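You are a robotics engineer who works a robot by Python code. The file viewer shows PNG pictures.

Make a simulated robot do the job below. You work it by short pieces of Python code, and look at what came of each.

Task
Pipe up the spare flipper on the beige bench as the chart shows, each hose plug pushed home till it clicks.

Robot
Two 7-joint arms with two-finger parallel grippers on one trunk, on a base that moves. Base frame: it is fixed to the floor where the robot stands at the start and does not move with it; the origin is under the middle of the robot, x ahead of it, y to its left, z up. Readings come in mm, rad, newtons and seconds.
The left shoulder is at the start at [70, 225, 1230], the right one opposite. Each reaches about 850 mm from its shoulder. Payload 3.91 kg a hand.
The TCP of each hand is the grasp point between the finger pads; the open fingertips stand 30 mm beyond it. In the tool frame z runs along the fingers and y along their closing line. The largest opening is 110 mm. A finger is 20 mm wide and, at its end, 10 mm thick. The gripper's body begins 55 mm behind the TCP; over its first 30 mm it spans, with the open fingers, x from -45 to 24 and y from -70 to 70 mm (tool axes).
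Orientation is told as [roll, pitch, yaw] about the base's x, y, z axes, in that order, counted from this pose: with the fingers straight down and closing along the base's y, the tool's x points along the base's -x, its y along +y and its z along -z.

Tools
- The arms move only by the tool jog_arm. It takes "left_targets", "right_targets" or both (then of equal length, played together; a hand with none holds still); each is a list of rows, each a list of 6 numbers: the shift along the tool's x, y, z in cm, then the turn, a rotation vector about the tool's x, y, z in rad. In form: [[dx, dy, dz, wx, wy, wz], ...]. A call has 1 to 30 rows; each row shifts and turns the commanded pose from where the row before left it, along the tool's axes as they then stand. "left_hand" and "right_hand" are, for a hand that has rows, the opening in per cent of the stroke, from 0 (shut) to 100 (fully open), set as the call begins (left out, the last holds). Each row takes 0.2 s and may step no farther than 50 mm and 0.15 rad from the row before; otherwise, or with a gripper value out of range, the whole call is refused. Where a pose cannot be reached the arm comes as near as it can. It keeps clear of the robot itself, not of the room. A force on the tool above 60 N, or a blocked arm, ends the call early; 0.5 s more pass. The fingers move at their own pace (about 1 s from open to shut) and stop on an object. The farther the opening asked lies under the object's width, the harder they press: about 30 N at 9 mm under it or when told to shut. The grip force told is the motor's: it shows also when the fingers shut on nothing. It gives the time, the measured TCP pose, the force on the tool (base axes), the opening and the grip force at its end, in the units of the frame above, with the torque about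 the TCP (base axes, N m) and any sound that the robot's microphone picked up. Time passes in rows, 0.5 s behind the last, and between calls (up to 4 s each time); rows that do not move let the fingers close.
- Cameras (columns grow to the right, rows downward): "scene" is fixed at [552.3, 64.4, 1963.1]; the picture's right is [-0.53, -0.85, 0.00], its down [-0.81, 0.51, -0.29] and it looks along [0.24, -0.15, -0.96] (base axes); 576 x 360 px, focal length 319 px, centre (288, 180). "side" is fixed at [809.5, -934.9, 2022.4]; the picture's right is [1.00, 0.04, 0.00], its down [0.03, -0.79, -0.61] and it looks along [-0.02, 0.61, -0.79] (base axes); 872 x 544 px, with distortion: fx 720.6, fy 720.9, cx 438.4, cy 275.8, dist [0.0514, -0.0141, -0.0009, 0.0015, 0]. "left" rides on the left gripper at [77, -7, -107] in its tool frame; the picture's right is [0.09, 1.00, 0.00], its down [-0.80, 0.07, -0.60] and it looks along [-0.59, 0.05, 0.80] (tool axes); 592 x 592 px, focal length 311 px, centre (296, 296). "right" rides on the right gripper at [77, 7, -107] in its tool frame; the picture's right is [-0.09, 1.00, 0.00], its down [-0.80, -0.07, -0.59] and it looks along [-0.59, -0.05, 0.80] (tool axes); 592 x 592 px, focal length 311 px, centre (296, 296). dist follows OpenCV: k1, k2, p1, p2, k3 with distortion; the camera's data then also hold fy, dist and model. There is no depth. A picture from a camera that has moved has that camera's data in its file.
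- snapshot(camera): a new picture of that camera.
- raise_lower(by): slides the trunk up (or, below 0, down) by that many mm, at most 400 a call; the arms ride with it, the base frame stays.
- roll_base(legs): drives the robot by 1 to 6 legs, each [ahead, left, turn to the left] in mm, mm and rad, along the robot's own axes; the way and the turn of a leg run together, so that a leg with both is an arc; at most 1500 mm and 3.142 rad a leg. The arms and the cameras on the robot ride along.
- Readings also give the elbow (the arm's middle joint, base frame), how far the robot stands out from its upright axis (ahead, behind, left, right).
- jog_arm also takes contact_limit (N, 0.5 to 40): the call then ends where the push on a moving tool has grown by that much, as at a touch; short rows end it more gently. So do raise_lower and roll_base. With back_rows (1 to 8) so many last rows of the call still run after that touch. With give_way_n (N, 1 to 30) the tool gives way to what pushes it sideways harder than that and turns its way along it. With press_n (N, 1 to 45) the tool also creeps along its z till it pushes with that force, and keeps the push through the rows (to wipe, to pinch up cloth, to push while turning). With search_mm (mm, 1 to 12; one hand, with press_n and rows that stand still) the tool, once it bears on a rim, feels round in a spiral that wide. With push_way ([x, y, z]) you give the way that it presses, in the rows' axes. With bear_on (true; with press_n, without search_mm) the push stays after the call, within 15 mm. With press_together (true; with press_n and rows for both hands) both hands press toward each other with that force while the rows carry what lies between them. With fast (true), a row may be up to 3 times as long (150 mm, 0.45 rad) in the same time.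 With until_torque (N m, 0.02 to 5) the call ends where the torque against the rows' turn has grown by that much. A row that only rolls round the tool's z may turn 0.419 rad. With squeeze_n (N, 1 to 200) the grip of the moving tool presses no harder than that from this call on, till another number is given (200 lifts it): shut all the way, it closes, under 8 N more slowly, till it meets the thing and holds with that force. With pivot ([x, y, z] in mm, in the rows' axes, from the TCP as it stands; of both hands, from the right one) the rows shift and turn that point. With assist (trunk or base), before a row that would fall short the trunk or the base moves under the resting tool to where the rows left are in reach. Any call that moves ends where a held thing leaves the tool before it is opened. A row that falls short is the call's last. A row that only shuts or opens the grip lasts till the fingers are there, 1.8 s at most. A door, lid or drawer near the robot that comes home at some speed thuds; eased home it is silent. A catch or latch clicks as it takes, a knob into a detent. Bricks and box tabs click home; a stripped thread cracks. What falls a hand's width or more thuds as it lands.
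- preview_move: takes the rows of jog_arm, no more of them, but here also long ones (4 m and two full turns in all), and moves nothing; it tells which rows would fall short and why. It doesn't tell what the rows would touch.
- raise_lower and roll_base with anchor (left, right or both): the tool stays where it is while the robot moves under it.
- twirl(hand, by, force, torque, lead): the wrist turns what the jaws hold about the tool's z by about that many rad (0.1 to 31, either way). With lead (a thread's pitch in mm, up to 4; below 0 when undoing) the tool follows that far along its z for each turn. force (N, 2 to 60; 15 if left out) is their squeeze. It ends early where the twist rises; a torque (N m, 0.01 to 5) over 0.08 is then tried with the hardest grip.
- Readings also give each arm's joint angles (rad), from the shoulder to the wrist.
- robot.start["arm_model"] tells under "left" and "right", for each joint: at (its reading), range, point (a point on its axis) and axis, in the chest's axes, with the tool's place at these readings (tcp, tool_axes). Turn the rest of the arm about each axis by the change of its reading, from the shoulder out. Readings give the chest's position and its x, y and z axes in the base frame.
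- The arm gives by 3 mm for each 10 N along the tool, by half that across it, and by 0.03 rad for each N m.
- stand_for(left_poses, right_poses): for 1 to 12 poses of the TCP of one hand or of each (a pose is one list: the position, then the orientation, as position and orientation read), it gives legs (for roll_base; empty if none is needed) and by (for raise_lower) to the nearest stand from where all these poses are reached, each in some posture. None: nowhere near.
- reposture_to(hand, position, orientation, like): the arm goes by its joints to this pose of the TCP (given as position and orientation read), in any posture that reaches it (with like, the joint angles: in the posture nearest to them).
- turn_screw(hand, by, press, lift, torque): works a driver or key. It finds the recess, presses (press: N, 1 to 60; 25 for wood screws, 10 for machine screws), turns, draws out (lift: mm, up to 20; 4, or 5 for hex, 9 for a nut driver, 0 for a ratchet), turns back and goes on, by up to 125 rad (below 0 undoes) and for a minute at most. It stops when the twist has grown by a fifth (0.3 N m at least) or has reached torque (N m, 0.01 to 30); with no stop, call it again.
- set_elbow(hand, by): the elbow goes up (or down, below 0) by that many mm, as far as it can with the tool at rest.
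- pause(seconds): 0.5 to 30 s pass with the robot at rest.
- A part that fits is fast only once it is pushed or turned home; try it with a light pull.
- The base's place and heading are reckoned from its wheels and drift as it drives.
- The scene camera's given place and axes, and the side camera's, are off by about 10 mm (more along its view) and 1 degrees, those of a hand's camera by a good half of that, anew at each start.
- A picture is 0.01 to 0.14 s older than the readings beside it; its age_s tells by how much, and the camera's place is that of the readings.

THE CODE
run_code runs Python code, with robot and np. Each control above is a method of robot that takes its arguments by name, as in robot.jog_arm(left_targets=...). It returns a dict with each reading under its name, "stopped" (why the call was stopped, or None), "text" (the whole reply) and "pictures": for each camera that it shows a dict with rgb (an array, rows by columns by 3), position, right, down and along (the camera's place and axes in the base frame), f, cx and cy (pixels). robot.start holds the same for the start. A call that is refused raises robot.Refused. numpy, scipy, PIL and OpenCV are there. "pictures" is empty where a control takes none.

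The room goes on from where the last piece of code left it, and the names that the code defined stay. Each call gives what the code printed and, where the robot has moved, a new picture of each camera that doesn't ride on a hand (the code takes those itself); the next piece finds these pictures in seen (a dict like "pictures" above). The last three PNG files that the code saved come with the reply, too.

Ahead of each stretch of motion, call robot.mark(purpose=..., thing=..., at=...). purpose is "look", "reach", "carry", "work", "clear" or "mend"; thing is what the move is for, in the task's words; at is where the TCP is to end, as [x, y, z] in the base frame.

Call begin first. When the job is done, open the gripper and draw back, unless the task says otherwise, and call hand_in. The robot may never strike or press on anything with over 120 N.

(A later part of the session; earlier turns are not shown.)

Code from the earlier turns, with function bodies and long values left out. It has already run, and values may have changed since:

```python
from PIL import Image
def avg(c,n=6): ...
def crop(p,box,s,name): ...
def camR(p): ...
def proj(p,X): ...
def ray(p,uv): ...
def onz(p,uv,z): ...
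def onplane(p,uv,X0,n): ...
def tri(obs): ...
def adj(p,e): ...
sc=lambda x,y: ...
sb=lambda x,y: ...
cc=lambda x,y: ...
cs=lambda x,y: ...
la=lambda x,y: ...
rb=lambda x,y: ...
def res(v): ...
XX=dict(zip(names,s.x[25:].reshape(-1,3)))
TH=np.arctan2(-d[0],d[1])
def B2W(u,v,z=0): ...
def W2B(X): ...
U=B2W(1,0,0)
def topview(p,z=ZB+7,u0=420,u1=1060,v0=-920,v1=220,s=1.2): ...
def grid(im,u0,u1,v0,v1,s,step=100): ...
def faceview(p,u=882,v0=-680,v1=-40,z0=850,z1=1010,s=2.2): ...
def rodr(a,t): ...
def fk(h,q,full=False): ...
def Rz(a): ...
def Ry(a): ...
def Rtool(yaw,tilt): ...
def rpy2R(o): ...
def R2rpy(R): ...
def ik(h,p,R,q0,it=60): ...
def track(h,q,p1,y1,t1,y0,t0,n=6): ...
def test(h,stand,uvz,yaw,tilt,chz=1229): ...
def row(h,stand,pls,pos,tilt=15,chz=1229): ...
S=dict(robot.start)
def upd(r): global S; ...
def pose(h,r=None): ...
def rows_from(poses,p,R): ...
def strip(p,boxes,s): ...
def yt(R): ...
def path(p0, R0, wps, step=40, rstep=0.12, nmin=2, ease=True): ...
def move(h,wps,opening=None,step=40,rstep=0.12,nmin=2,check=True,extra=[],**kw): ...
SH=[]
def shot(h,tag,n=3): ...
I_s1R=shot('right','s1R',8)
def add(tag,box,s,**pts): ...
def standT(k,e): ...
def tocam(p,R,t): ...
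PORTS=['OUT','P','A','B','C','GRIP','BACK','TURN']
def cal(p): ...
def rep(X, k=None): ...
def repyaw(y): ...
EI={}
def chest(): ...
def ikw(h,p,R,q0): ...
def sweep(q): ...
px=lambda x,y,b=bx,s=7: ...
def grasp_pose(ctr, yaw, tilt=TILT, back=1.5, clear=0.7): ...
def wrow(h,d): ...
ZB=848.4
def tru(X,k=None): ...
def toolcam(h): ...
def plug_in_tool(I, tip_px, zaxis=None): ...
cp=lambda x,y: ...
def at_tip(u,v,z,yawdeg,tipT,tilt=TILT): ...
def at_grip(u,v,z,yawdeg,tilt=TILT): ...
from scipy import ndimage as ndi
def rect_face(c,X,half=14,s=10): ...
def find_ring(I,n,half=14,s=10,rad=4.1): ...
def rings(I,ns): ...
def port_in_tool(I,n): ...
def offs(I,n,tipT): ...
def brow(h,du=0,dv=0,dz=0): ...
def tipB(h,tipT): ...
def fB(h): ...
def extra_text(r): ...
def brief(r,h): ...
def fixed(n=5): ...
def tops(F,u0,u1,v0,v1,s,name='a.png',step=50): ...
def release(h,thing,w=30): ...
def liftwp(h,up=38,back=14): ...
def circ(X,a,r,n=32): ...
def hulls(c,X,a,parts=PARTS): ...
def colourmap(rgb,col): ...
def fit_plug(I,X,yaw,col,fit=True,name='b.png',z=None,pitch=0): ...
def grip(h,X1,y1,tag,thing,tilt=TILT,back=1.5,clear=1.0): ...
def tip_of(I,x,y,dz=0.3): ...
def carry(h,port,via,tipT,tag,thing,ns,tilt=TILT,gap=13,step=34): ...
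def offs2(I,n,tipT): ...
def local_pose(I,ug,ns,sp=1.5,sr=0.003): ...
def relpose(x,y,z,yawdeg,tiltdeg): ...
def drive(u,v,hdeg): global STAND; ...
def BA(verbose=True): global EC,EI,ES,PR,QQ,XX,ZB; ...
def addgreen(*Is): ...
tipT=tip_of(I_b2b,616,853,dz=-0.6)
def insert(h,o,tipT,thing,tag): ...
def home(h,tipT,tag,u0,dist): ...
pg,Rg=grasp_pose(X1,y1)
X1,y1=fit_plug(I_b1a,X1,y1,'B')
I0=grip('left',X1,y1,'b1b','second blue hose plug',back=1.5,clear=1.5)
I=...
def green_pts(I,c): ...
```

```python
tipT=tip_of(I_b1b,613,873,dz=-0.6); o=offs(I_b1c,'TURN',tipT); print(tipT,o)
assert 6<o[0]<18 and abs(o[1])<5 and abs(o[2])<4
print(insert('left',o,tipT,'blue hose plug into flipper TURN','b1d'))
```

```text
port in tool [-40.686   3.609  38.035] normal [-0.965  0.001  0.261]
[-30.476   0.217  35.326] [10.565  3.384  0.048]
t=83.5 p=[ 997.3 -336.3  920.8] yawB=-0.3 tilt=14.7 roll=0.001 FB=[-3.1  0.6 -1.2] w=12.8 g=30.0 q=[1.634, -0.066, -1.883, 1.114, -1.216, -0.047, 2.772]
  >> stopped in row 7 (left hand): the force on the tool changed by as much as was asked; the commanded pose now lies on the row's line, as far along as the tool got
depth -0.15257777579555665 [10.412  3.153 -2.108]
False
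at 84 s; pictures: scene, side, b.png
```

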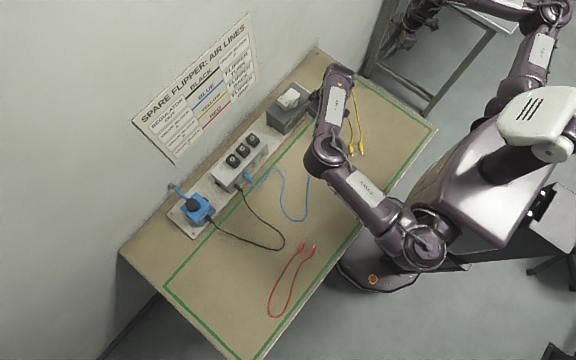

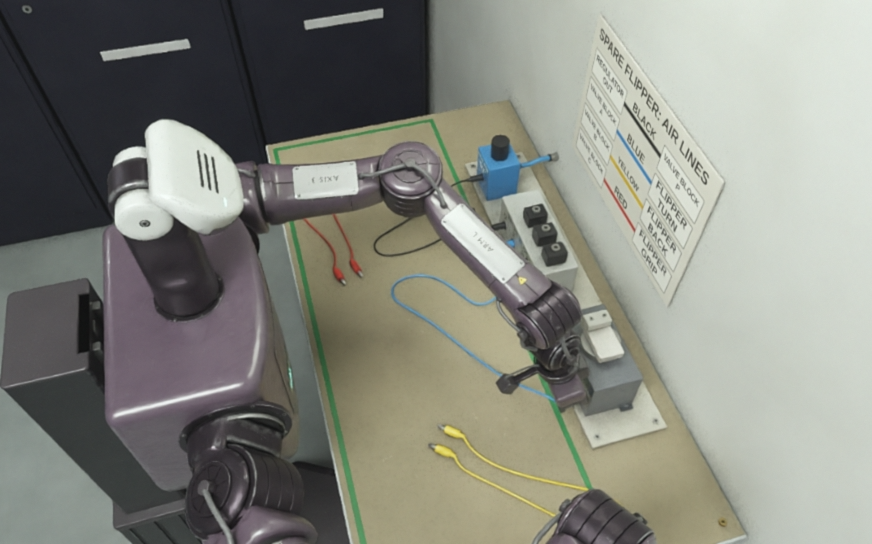

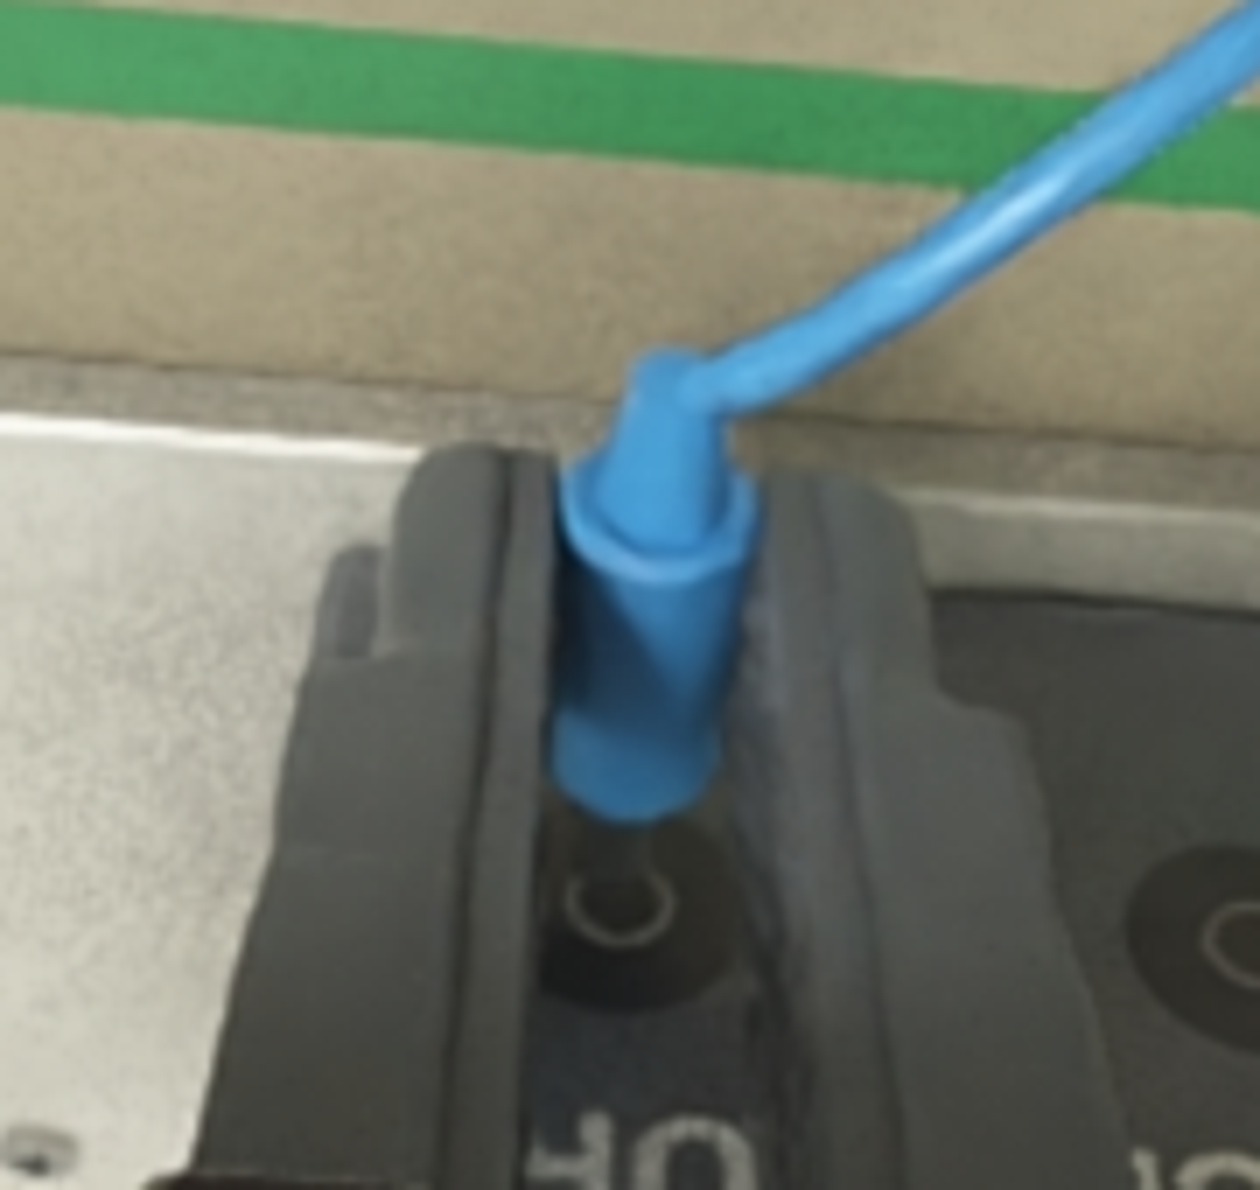

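```python
rings(I_b1d,['TURN','BACK','GRIP']); UG=843.8
local_pose(I_b1d,UG,PORTS); o=offs(I_b1d,'TURN',tipT); print(o)
```

```text
TURN [294.5 308.4] 0.74 [0.  0.4 1.1]
BACK [385.3 315. ] 0.81 [-0.  -0.2  1.3]
GRIP [473.6 320.9] 0.84 [ 0.  -0.7  1.3]
n 32 cam shift [-1.32 -0.39 -0.07] rot [ 0.001 -0.    -0.   ] cost 0.7
port in tool [-31.435   0.829  33.285] normal [-0.968  0.003  0.252]
[0.415 0.604 2.218]
at 84 s; pictures: c.png
```

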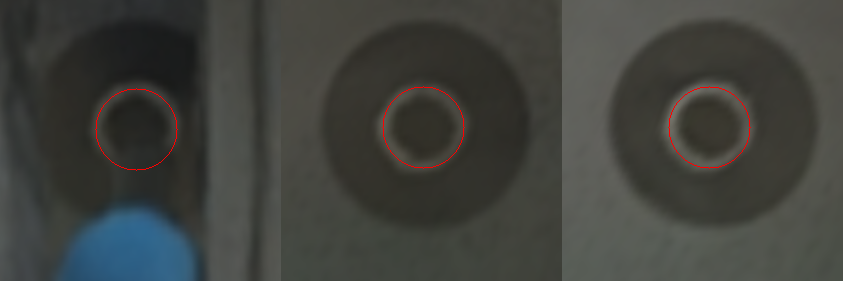

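```python
p,R=pose('left'); robot.mark(purpose='mend',thing='blue hose plug at flipper TURN',at=(p+[-3,-1,2.3]).round(0).tolist())
r=upd(robot.jog_arm(left_targets=[brow('left',-2.5,0.2,0.7),brow('left',-1.0,0.4,1.6)])); brief(r,'left')
I=shot('left','b1e',4); crop(I,(206,180,386,350),7,'b.png'); rings(I,['TURN','BACK','GRIP']); local_pose(I,UG,PORTS); o=offs(I,'TURN',tipT); print(o)
```

```text
t=85.0 p=[ 994.3 -335.8  923.9] yawB=-0.1 tilt=15.0 roll=0.002 FB=[ 0.5 -0.2  0. ] w=12.8 g=29.3 q=[1.639, -0.056, -1.876, 1.141, -1.222, -0.059, 2.787]
TURN [293.  306.4] 0.66 [0.  0.7 1.7]
BACK [382.2 312.8] 0.86 [0.  0.4 1.7]
GRIP [468.6 318.9] 0.82 [0.  0.  1.8]
n 34 cam shift [-0.74 -0.63 -0.98] rot [ 0.001 -0.    -0.   ] cost 1.1
port in tool [-32.862   0.067  36.765] normal [-0.966  0.003  0.259]
[ 2.677 -0.158 -0.773]
at 85 s; pictures: scene, side, b.png, c.png
```

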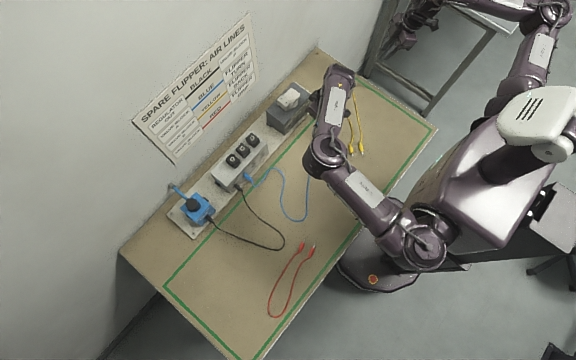

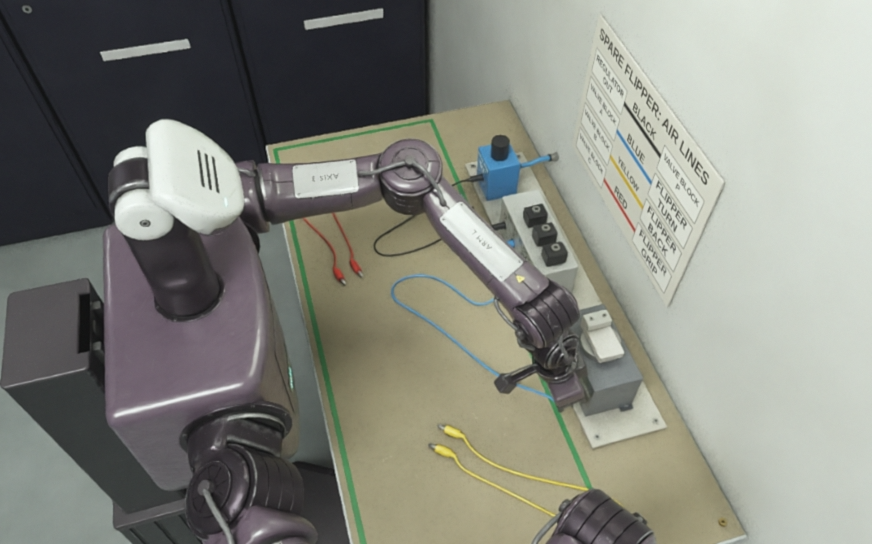

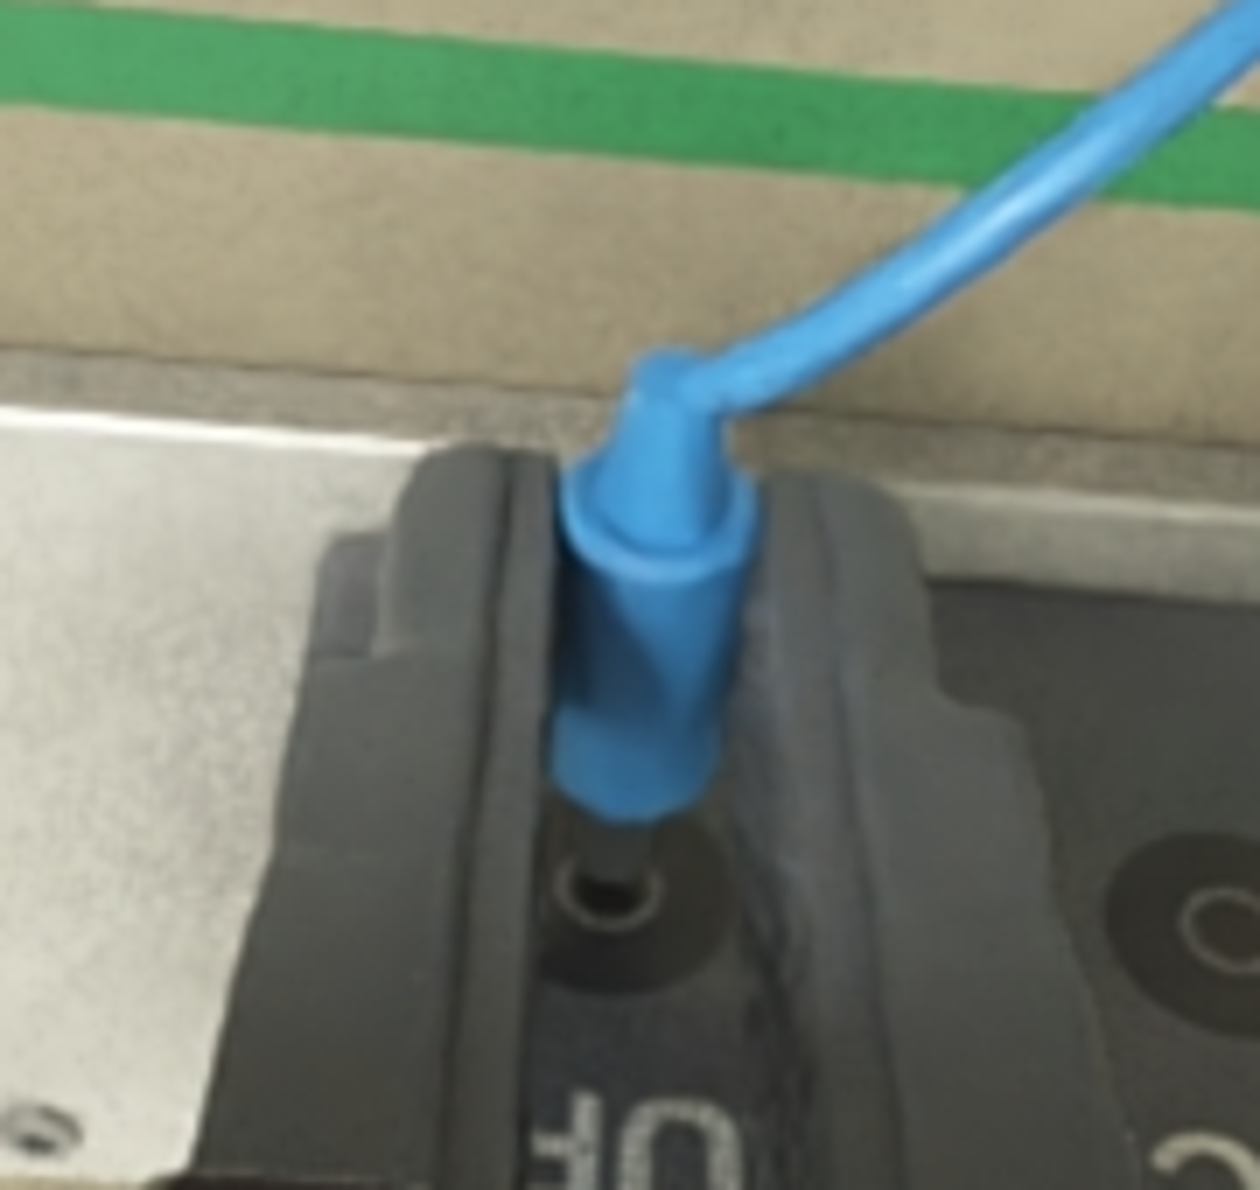

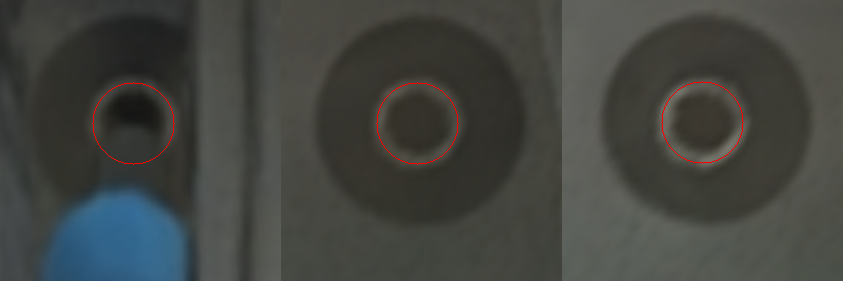

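```python
def insert(h,o,tipT,thing,tag):
    p,R=pose(h); y=repyaw(TH)
    robot.mark(purpose='work',thing=thing,at=(p+np.array([np.cos(y),np.sin(y),0])*(o[0]+14.5)).round(0).tolist())
    t0=tipB(h,tipT)
    if o[0]>6: n=3; a=(o[0]-4)/n; rows=[brow(h,a,o[1]/n,o[2]/n)]*n+[brow(h,3.2)]*4
    else: rows=[brow(h,o[0]/3,o[1],o[2])]+[brow(h,(o[0]*2/3+8.8)/4)]*4
    r=upd(robot.jog_arm(**{h+'_targets':rows},contact_limit=13)); brief(r,h); d=tipB(h,tipT)-t0; dep=d[0]-o[0]; print('depth',dep,d)
    if dep<4:
        shot(h,tag,4); crop(SH[-1],(206,180,386,350),7,'b.png'); return False
    return home(h,tipT,tag,t0[0]+o[0],15.3-dep+0.52*(20+fB(h)[0]))
print(insert('left',np.array([2.7,-0.1,-0.2]),tipT,'blue hose plug into flipper TURN','b1f'))
```

```text
t=86.3 p=[1005.7 -333.   925.7] yawB=-0.2 tilt=15.0 roll=0.002 FB=[-4.7  0.3  3.4] w=12.8 g=30.0 q=[1.635, -0.075, -1.883, 1.077, -1.216, -0.038, 2.747]
depth 8.983744694762255 [11.684 -0.863  1.761]
t=87.9 p=[1012.4 -331.5  925. ] yawB=-0.3 tilt=14.1 roll=0.007 FB=[-17.6   2.9   4. ] w=12.8 g=29.9 q=[1.625, -0.112, -1.892, 0.986, -1.22, 0.0, 2.697]
  >> heard: snap
depth 15.423784088160915
t=89.1 p=[1010.7 -331.3  924.4] yawB=-0.0 tilt=15.5 roll=0.0 FB=[ 6.7 -1.2  1. ] w=12.8 g=30.0 q=[1.632, -0.077, -1.878, 1.066, -1.213, -0.051, 2.738]
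after pull: depth 14.524133778806572
True
at 89 s; pictures: scene, side, b.png
```

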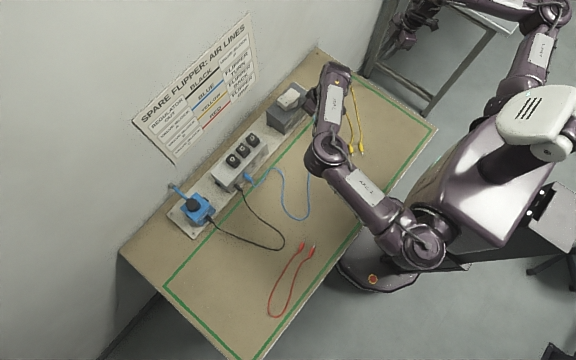

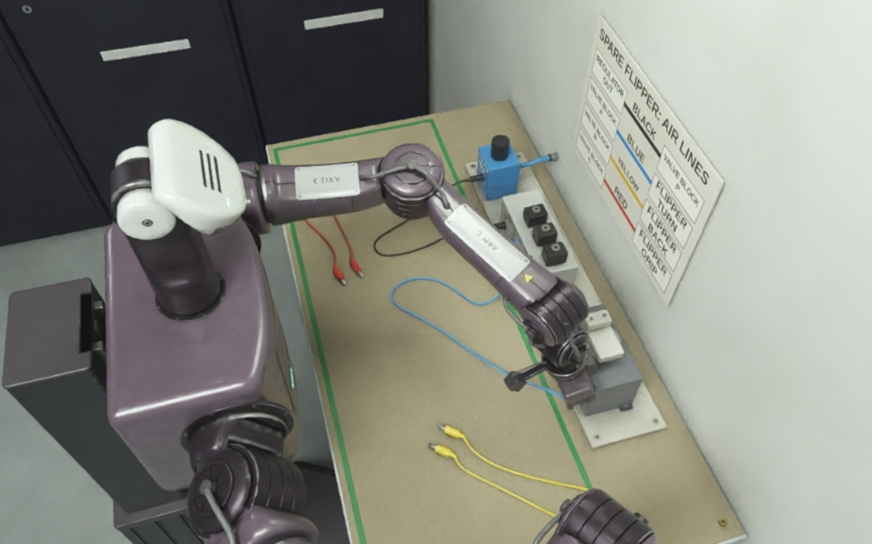

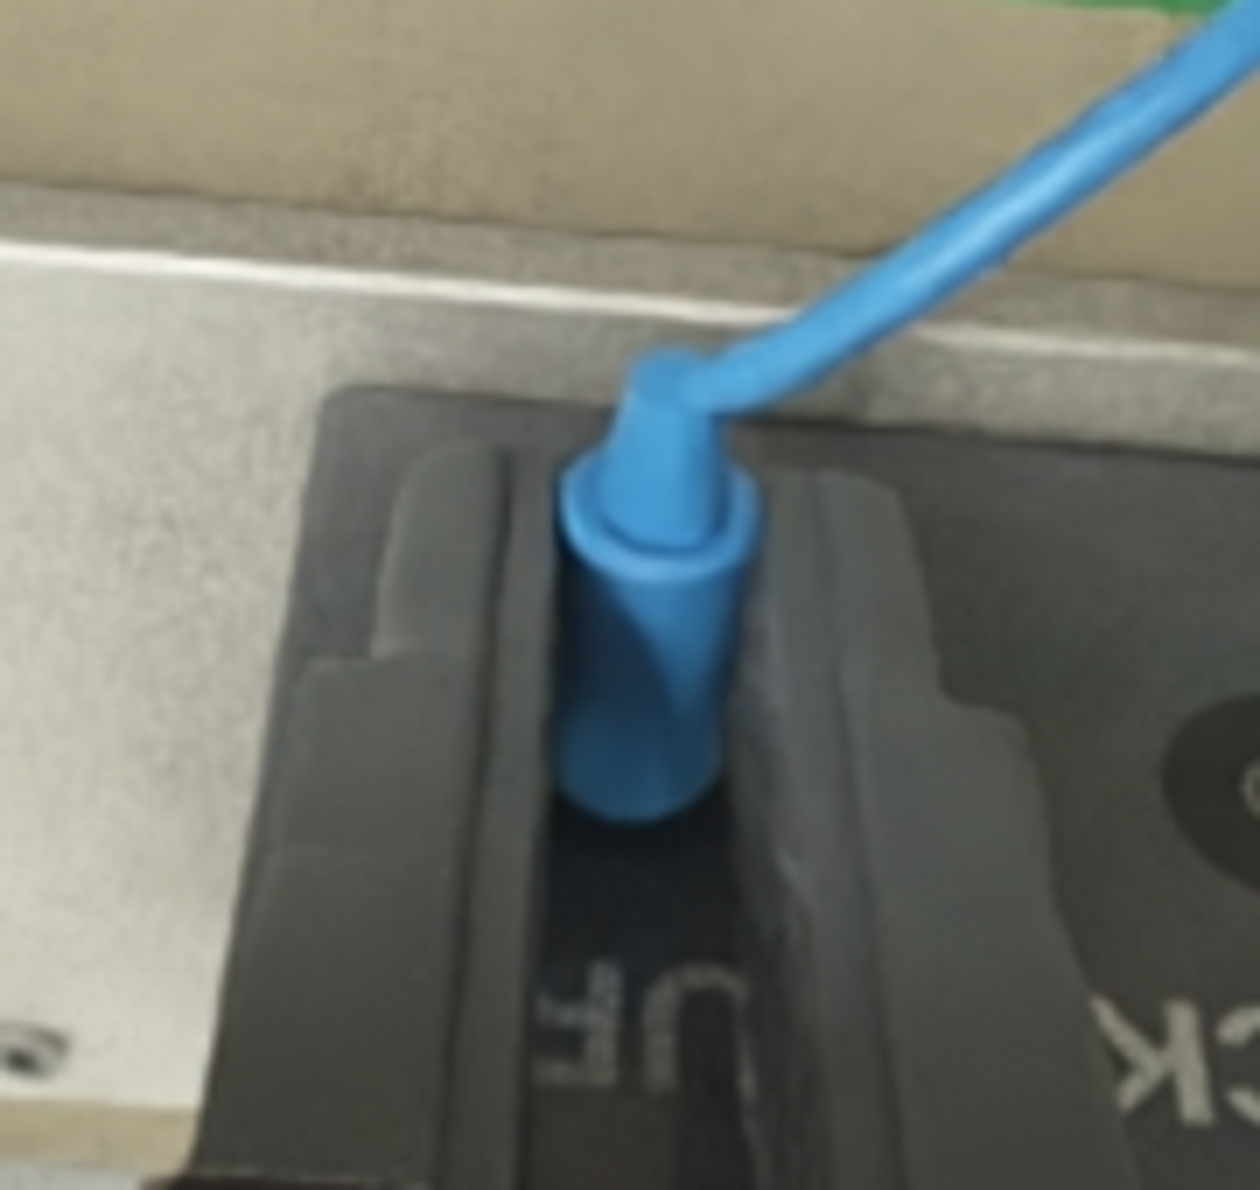

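```python
X1,y1=fit_plug(I_s1R,XX['R2'],TH+np.radians(-78),'R',name='a.png')
pg,Rg=grasp_pose(X1,y1)
wps=lambda:[liftwp('left',42,14),at_grip(700,-420,945,-38),(pg+[0,0,50]-Rg[:,2]*8,Rg),(pg+[0,0,26],Rg)]
p,R=pose('left'); t=robot.preview_move(left_targets=path(p,R,wps(),42))['text']; print(t); assert 'short' not in t
release('left','blue hose plug in flipper TURN')
robot.mark(purpose='reach',thing='red hose plug',at=pg.round(0).tolist())
r=move('left',wps(),step=42)
shot('left','r2a',4); X1,y1=fit_plug(I_r2a,X1,y1,'R')
```

```text
plug [ 571.6 -224.4  855.2] yawB -76.3 box (242, -51, 402, 109)
every row is in reach
t=90.8 p=[1010.8 -330.8  924.5] yawB=-0.1 tilt=15.5 roll=0.002 FB=[ 0.2  0.8 -0.1] w=29.6 g=0.1 q=[1.63, -0.082, -1.88, 1.054, -1.215, -0.047, 2.731]
t=94.8 p=[599.4 -22.6 906.3] yawB=-76.1 tilt=15.0 roll=-0.004 FB=[-1.  -0.9 -0.1] w=29.6 g=0.0 q=[1.531, 1.855, -1.817, 2.258, -1.19, 0.045, 0.616]
plug [ 570.7 -225.   855.2] yawB -76.5 box (227, 157, 387, 317)
at 95 s; pictures: scene, side, a.png, b.png
```

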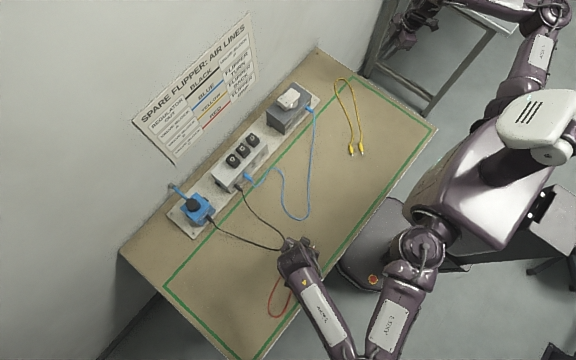

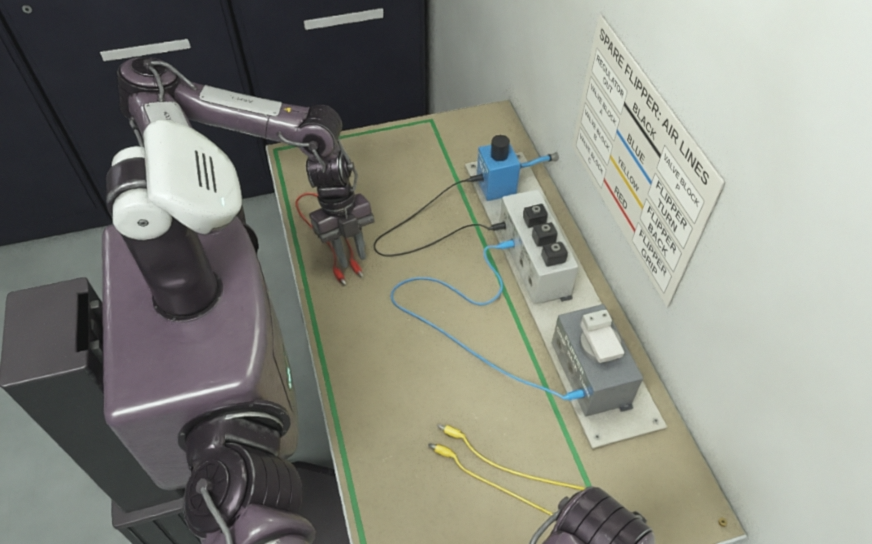

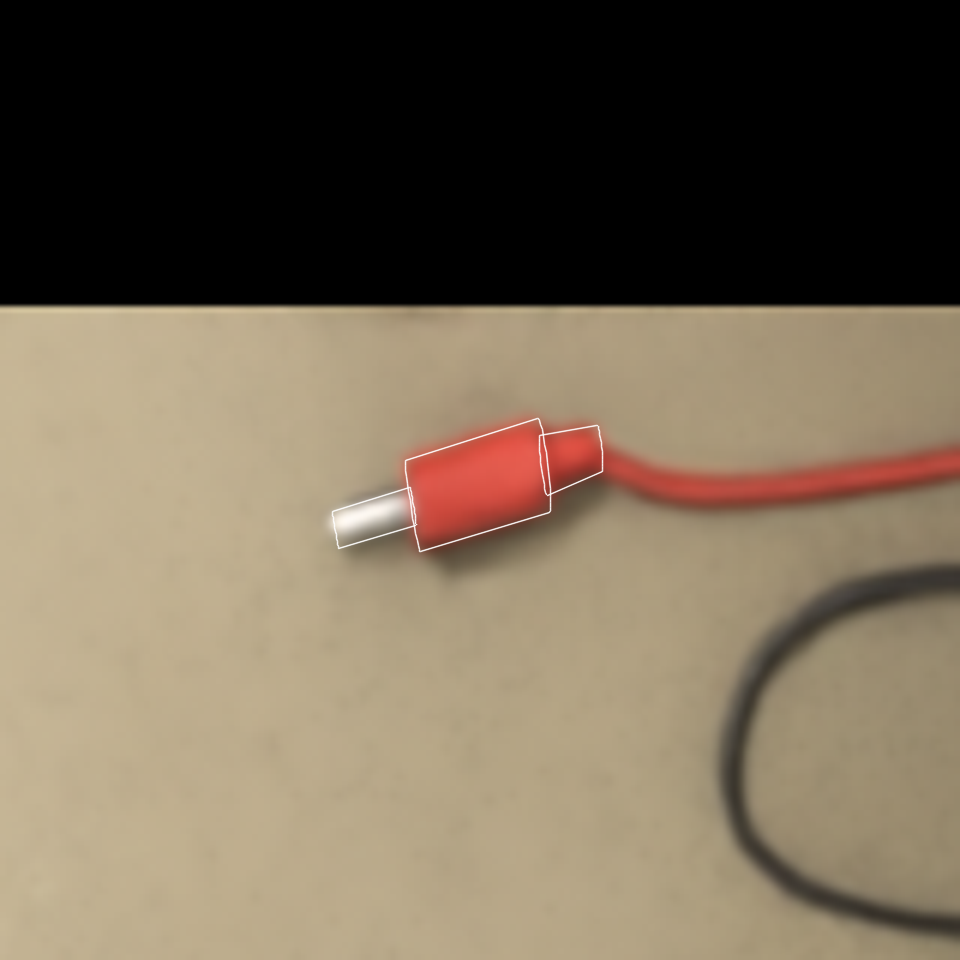

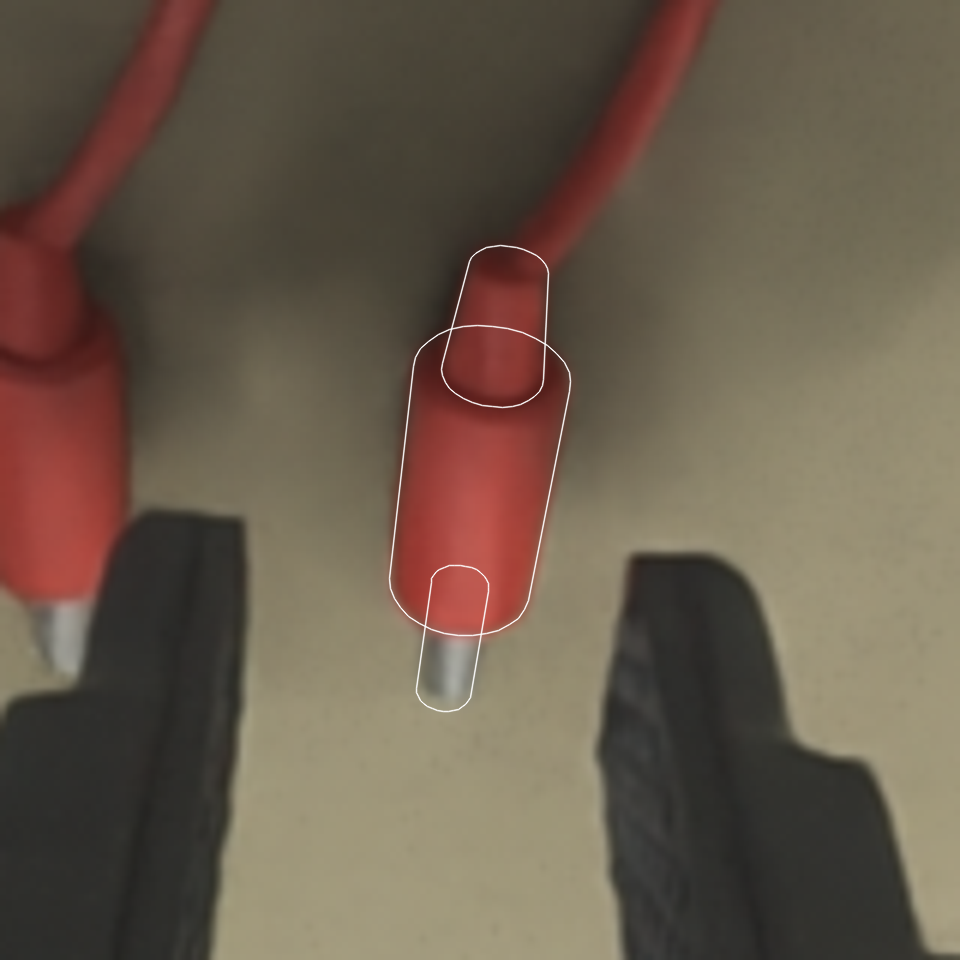

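```python
F=fixed(); tops(F,580,920,-700,-180,2.0)
def mask_pts(c,col,thr=0.0):
    return colourmap(c['rgb'],col)
def hose3d(F,col,u0,u1,v0,v1):
    Ms={c:colourmap(F[c]['rgb'],col) for c in F}
    uu,vv,zz=np.meshgrid(np.arange(u0,u1,3.),np.arange(v0,v1,3.),np.arange(848,925,3.),indexing='ij')
    X=uu.reshape(-1,1)*U+vv.reshape(-1,1)*B2W(0,1)+zz.reshape(-1,1)*np.array([0,0,1.]); s_=[]
    for c in F:
        uv=proj(F[c],X); s_.append(ndi.map_coordinates(Ms[c],[uv[:,1]-.5,uv[:,0]-.5],order=1))
    s_=np.min(s_,0); return np.c_[uu.ravel(),vv.ravel(),zz.ravel()],s_
Pt,s_=hose3d(F,'B',760,875,-620,-260); m=s_>-0.2
for v in range(-270,-620,-20):
    k=m&(abs(Pt[:,1]-v)<5)&(Pt[:,0]>790)
    if k.any(): w=s_[k]+.2; print(v,(Pt[k]*w[:,None]).sum(0)/w.sum(),Pt[k].min(0)[[0,2]],Pt[k].max(0)[[0,2]])
```

```text
-270 [ 824.533 -271.599  910.788] [817. 887.] [832. 923.]
-290 [ 855.23  -289.466  893.598] [820. 848.] [874. 923.]
-310 [ 824.898 -310.816  891.583] [814. 848.] [841. 923.]
-330 [ 829.588 -329.032  888.185] [817. 848.] [844. 923.]
-350 [ 834.744 -350.007  878.679] [820. 848.] [847. 923.]
-370 [ 832.222 -370.736  879.59 ] [817. 848.] [844. 923.]
-390 [ 803.63  -386.441  859.518] [793. 851.] [820. 872.]
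-570 [ 794.072 -570.915  873.656] [793. 866.] [796. 881.]
-590 [ 808.315 -590.258  884.97 ] [802. 872.] [820. 923.]
-610 [ 825.    -611.084  899.164] [817. 875.] [832. 923.]
at 95 s; pictures: a.png
```

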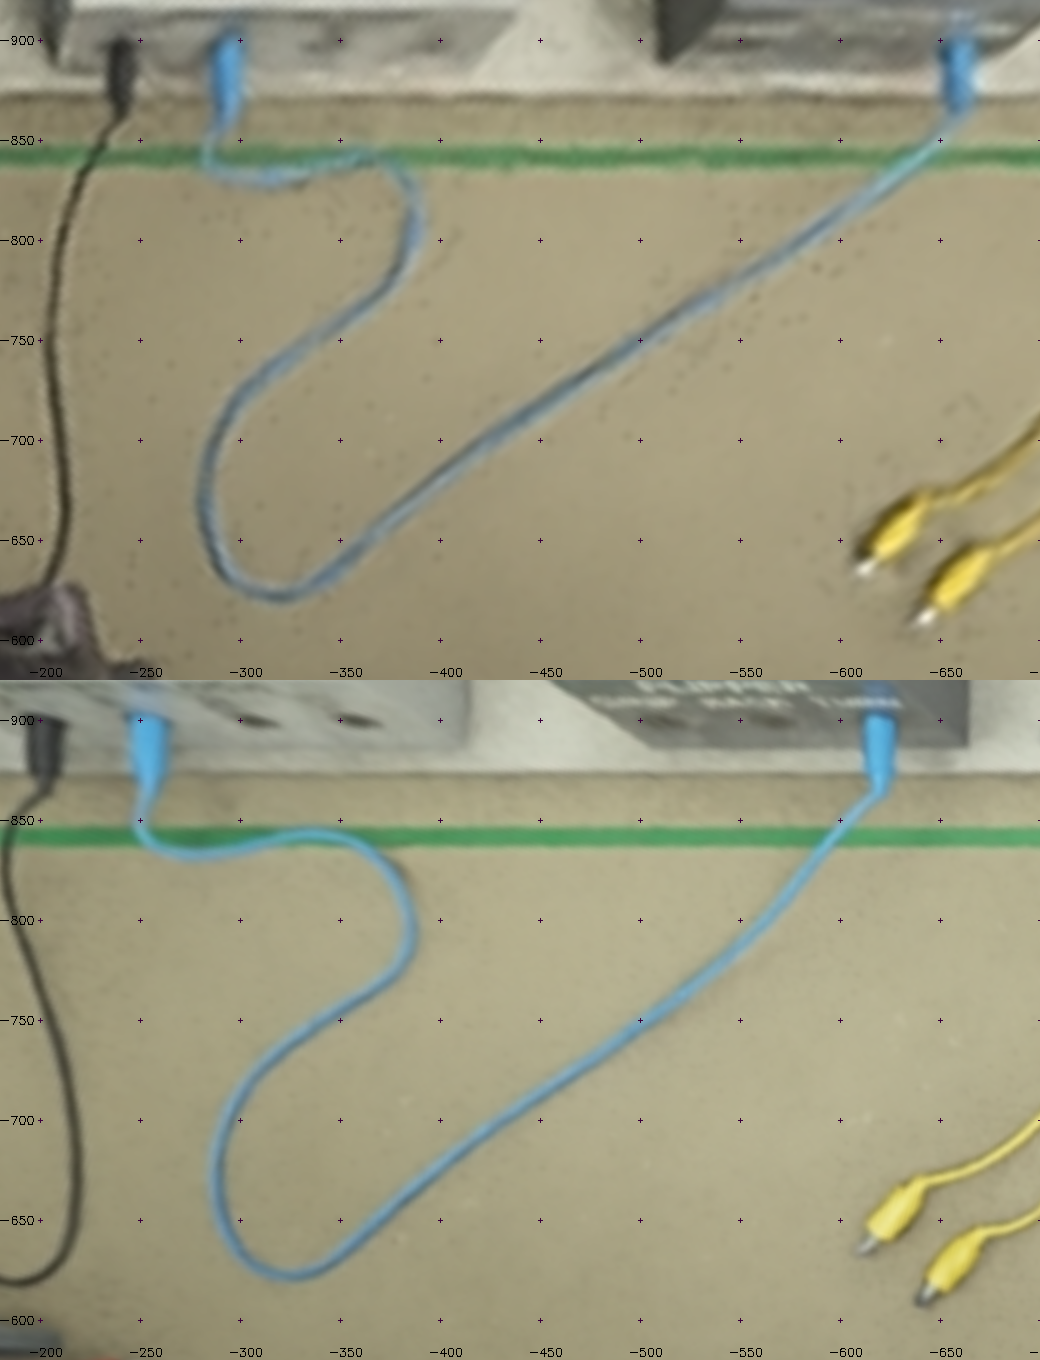

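```python
def auto_tip(I,col,dz,Ic=None):
    J=Ic or I
    im=np.array(Image.fromarray(J['rgb']).crop((206,180,386,350)).resize((1260,1190),Image.BICUBIC)); M=colourmap(im,col)
    x0=632 if I['h']=='left' else 622
    prof=M[700:900,x0-12:x0+12].mean(1); fr=700+np.where(prof>0)[0].max()
    y=fr+56-0.15*(fr-795); x=(616-(y-853)*0.13) if I['h']=='left' else 632+(y-850)*0.05
    print('front',fr,'tip px',round(x),round(y)); return tip_of(I,x,y,dz)
print(auto_tip(I_b2b,'B',-0.6),auto_tip(I_b1b,'B',-0.6))
I0=grip('left',X1,y1,'r2b','red hose plug',back=1.5,clear=1.5); crop(I0,(206,180,386,350),7,'g.png')
assert 11.5<S['left_width']<14
tipT=auto_tip(I0,'R',-0.6); print(tipT); assert -34<tipT[0]<-22
I=carry('left','C',[at_grip(576,-234,892,-73),at_grip(670,-335,935,-42),at_grip(785,-380,925,-10),at_grip(825,-386,906,0)],tipT,'r2c','red hose plug to valve block C',['C','B'],gap=11)
addgreen(I); local_pose(I,UG,PORTS); o=offs(I,'C',tipT); print(o)
```

```text
front 805 tip px 615 860
front 827 tip px 613 878
[-27.26    0.133  32.957] [-31.155   0.252  35.509]
t=96.9 p=[605.1 -19.4 882.2] yawB=-76.1 tilt=15.0 roll=-0.004 FB=[-0.3 -0.4 -0.1] w=29.6 g=0.0 q=[1.489, 1.801, -1.869, 2.204, -1.101, 0.012, 0.595]
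t=97.6 p=[604.7 -19.3 882.6] yawB=-76.7 tilt=15.1 roll=-0.005 FB=[-0.5  0.9 -0.3] w=12.6 g=29.7 q=[1.487, 1.801, -1.868, 2.204, -1.105, 0.016, 0.588]
wanted [603.926 -20.412 881.42 ] mean z 882.4000000000001
front 793 tip px 616 849
[-27.825   0.271  35.038]
t=101.6 p=[911.7 -99.  924.4] yawB=0.1 tilt=15.1 roll=0.001 FB=[-0.9  0.3 -0.2] w=12.6 g=30.2 q=[1.573, 0.724, -1.744, 1.625, -1.232, -0.216, 2.454]
C [293.  312.3] 0.79 [0.  0.  2.2]
B [376.1 318.1] 0.81 [ 0.  -0.9  2.1]
r2c 25; n 25 cam shift [-2.75 -0.34  0.22] rot [ 0.002  0.001 -0.002] cost 46.5
port in tool [-39.004   0.572  38.946] normal [-0.966 -0.001  0.259]
[11.809  0.315 -0.881]
at 102 s; pictures: scene, side, b.png, a.png, c.png
```

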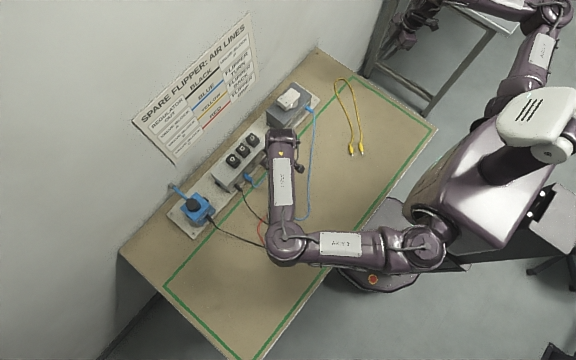

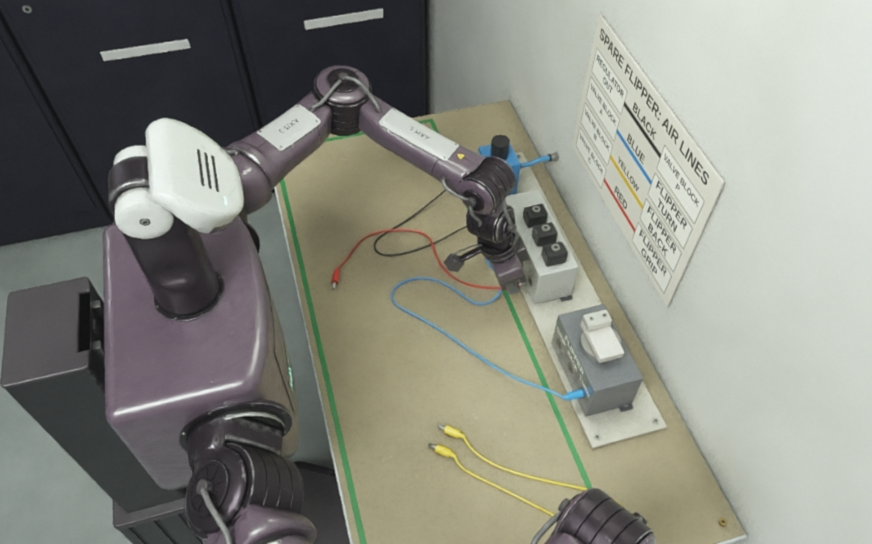

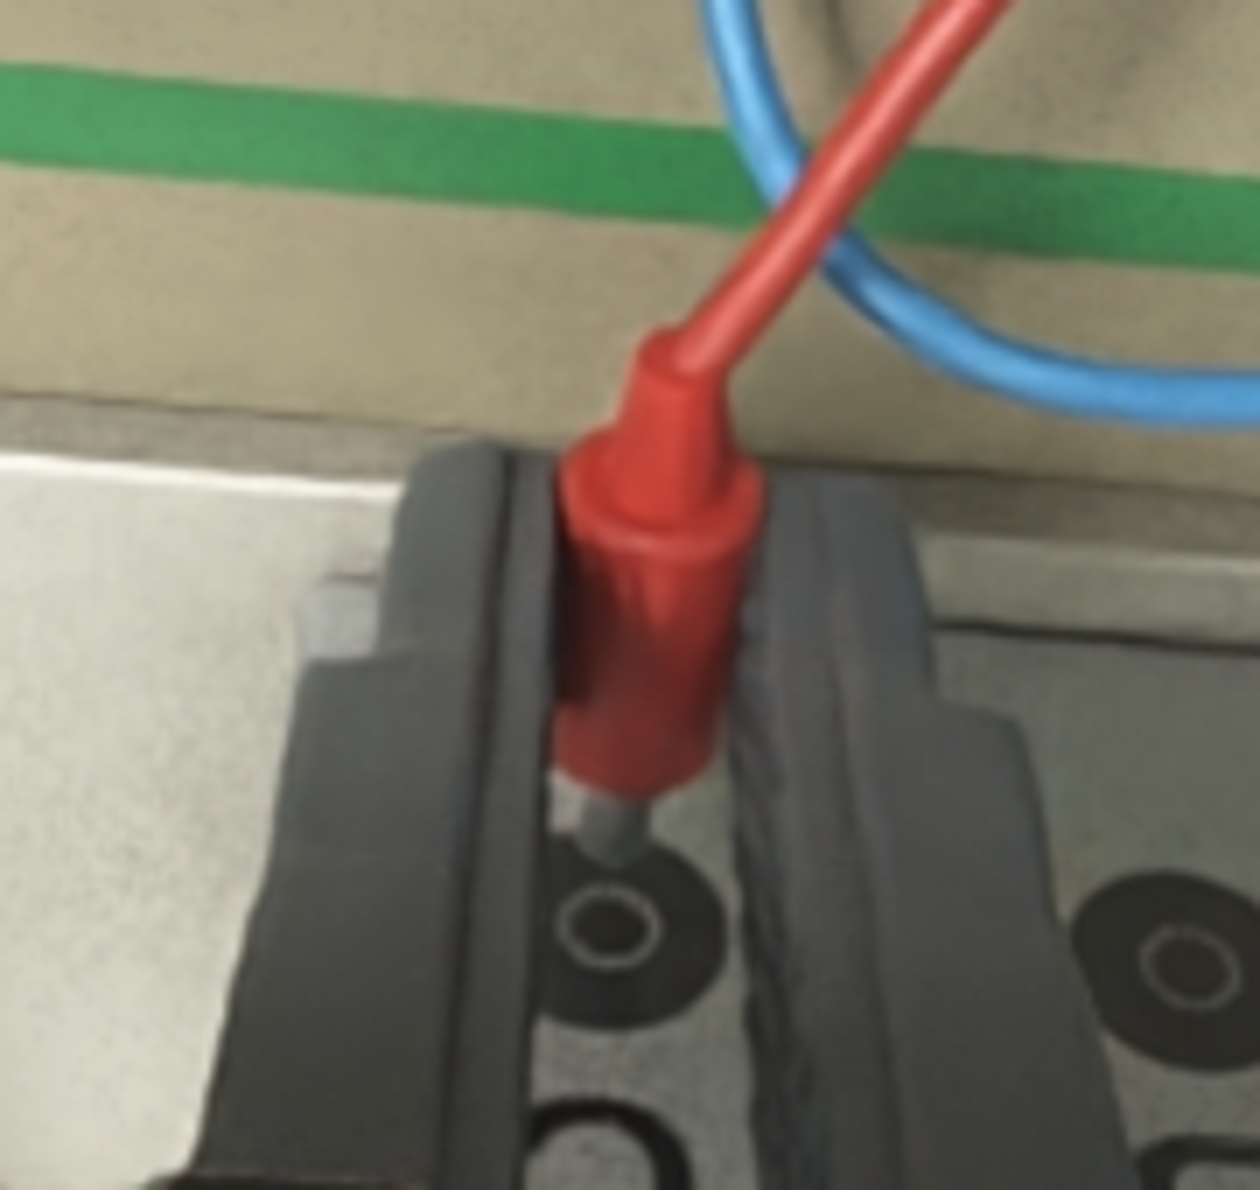

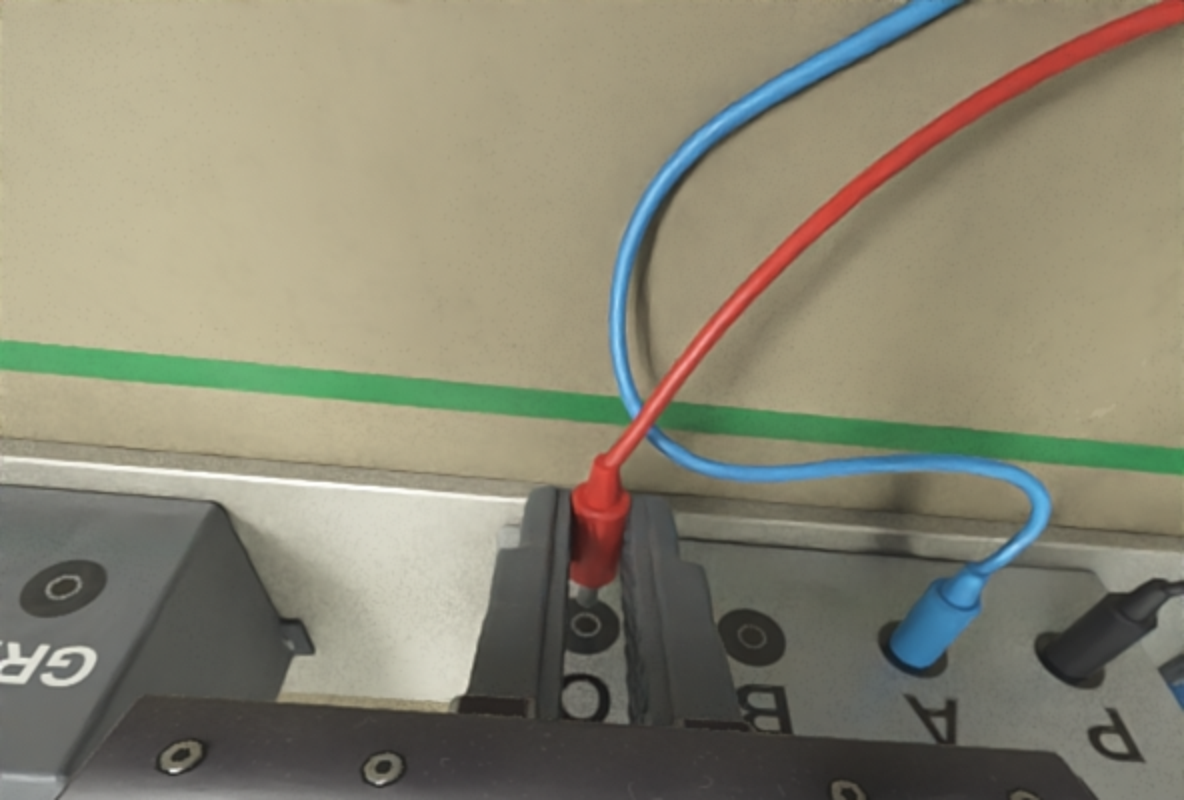

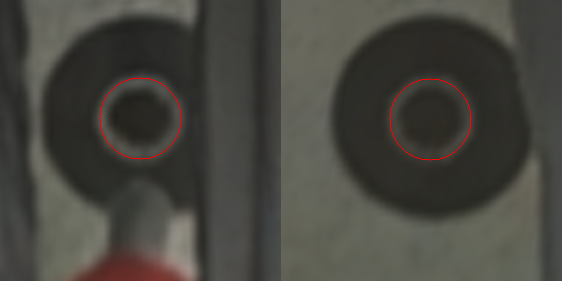

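```python
_gp=green_pts
def green_pts(I,c):
    G=_gp(I,c)
    if len(G)>5:
        a=np.array([g[1:3] for g in G]); k=np.abs(a[:,0]-np.median(a[:,0]))<2
        f=np.polyfit(a[k,1],a[k,0],1); k=np.abs(a[:,0]-np.polyval(f,a[:,1]))<0.6
        G=[g for g,kk in zip(G,k) if kk]
    return G
rings(I_r2c,['C','B','GRIP']); addgreen(I_r2c); local_pose(I_r2c,UG,PORTS); tipT=tip_of(I_r2b,616,853,-0.6); o=offs(I_r2c,'C',tipT); print(tipT,o)
for I,n,tt in [(I_b2c,'A',tip_of(I_b2b,616,853,-0.6)),(I_b1c,'TURN',tip_of(I_b1b,613,873,-0.6))]:
    local_pose(I,UG,PORTS); print(n,offs(I,n,tt))
```

```text
C [293.  312.3] 0.79 [0.  0.  2.2]
B [376.1 318.1] 0.81 [ 0.  -0.9  2.1]
GRIP [ 32.  293.6] 0.85 [0.  2.9 2.3]
r2c 24; n 24 cam shift [-2.63 -0.2  -0.08] rot [ 0.001  0.    -0.   ] cost 2.2
port in tool [-38.792   0.557  38.688] normal [-0.966  0.     0.26 ]
[-28.298   0.272  35.165] [11.049  0.282 -0.672]
n 32 cam shift [-0.21  0.02  0.09] rot [0.    0.    0.001] cost 0.3
port in tool [-41.213  -0.566  36.377] normal [-0.965 -0.002  0.261]
A [15.205 -0.664  0.345]
n 35 cam shift [-0.73 -0.3  -0.69] rot [0. 0. 0.] cost 1.0
port in tool [-40.6     3.601  37.933] normal [-0.965 -0.     0.262]
TURN [10.452  3.389  0.127]
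at 102 s; pictures: c.png
```

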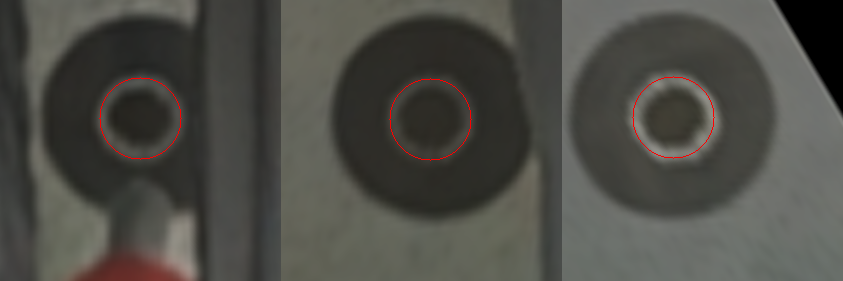

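```python
print(insert('left',np.array([11.0,0.3,-0.05]),tipT,'red hose plug into valve block C','r2d'))
F=fixed(); tops(F,460,620,-300,-140,4.2)
```

```text
t=103.5 p=[928.  -93.6 925.3] yawB=-0.1 tilt=15.0 roll=0.001 FB=[-3.4 -0.4 -0.7] w=12.6 g=29.8 q=[1.573, 0.684, -1.738, 1.534, -1.229, -0.192, 2.407]
depth 6.091646958471074 [17.092  0.041  0.791]
t=105.3 p=[937.  -90.9 926. ] yawB=-0.2 tilt=13.8 roll=0.005 FB=[-26.8  -0.2   5.2] w=12.7 g=29.5 q=[1.567, 0.639, -1.738, 1.447, -1.239, -0.157, 2.365]
  >> heard: snap
depth 14.918872324768245
t=106.6 p=[936.1 -89.9 926.2] yawB=0.1 tilt=15.6 roll=0.002 FB=[ 9.   0.  -1.9] w=12.6 g=30.3 q=[1.581, 0.681, -1.754, 1.532, -1.211, -0.194, 2.41]
after pull: depth 15.252157805740808
True
at 107 s; pictures: scene, side, b.png, a.png
```

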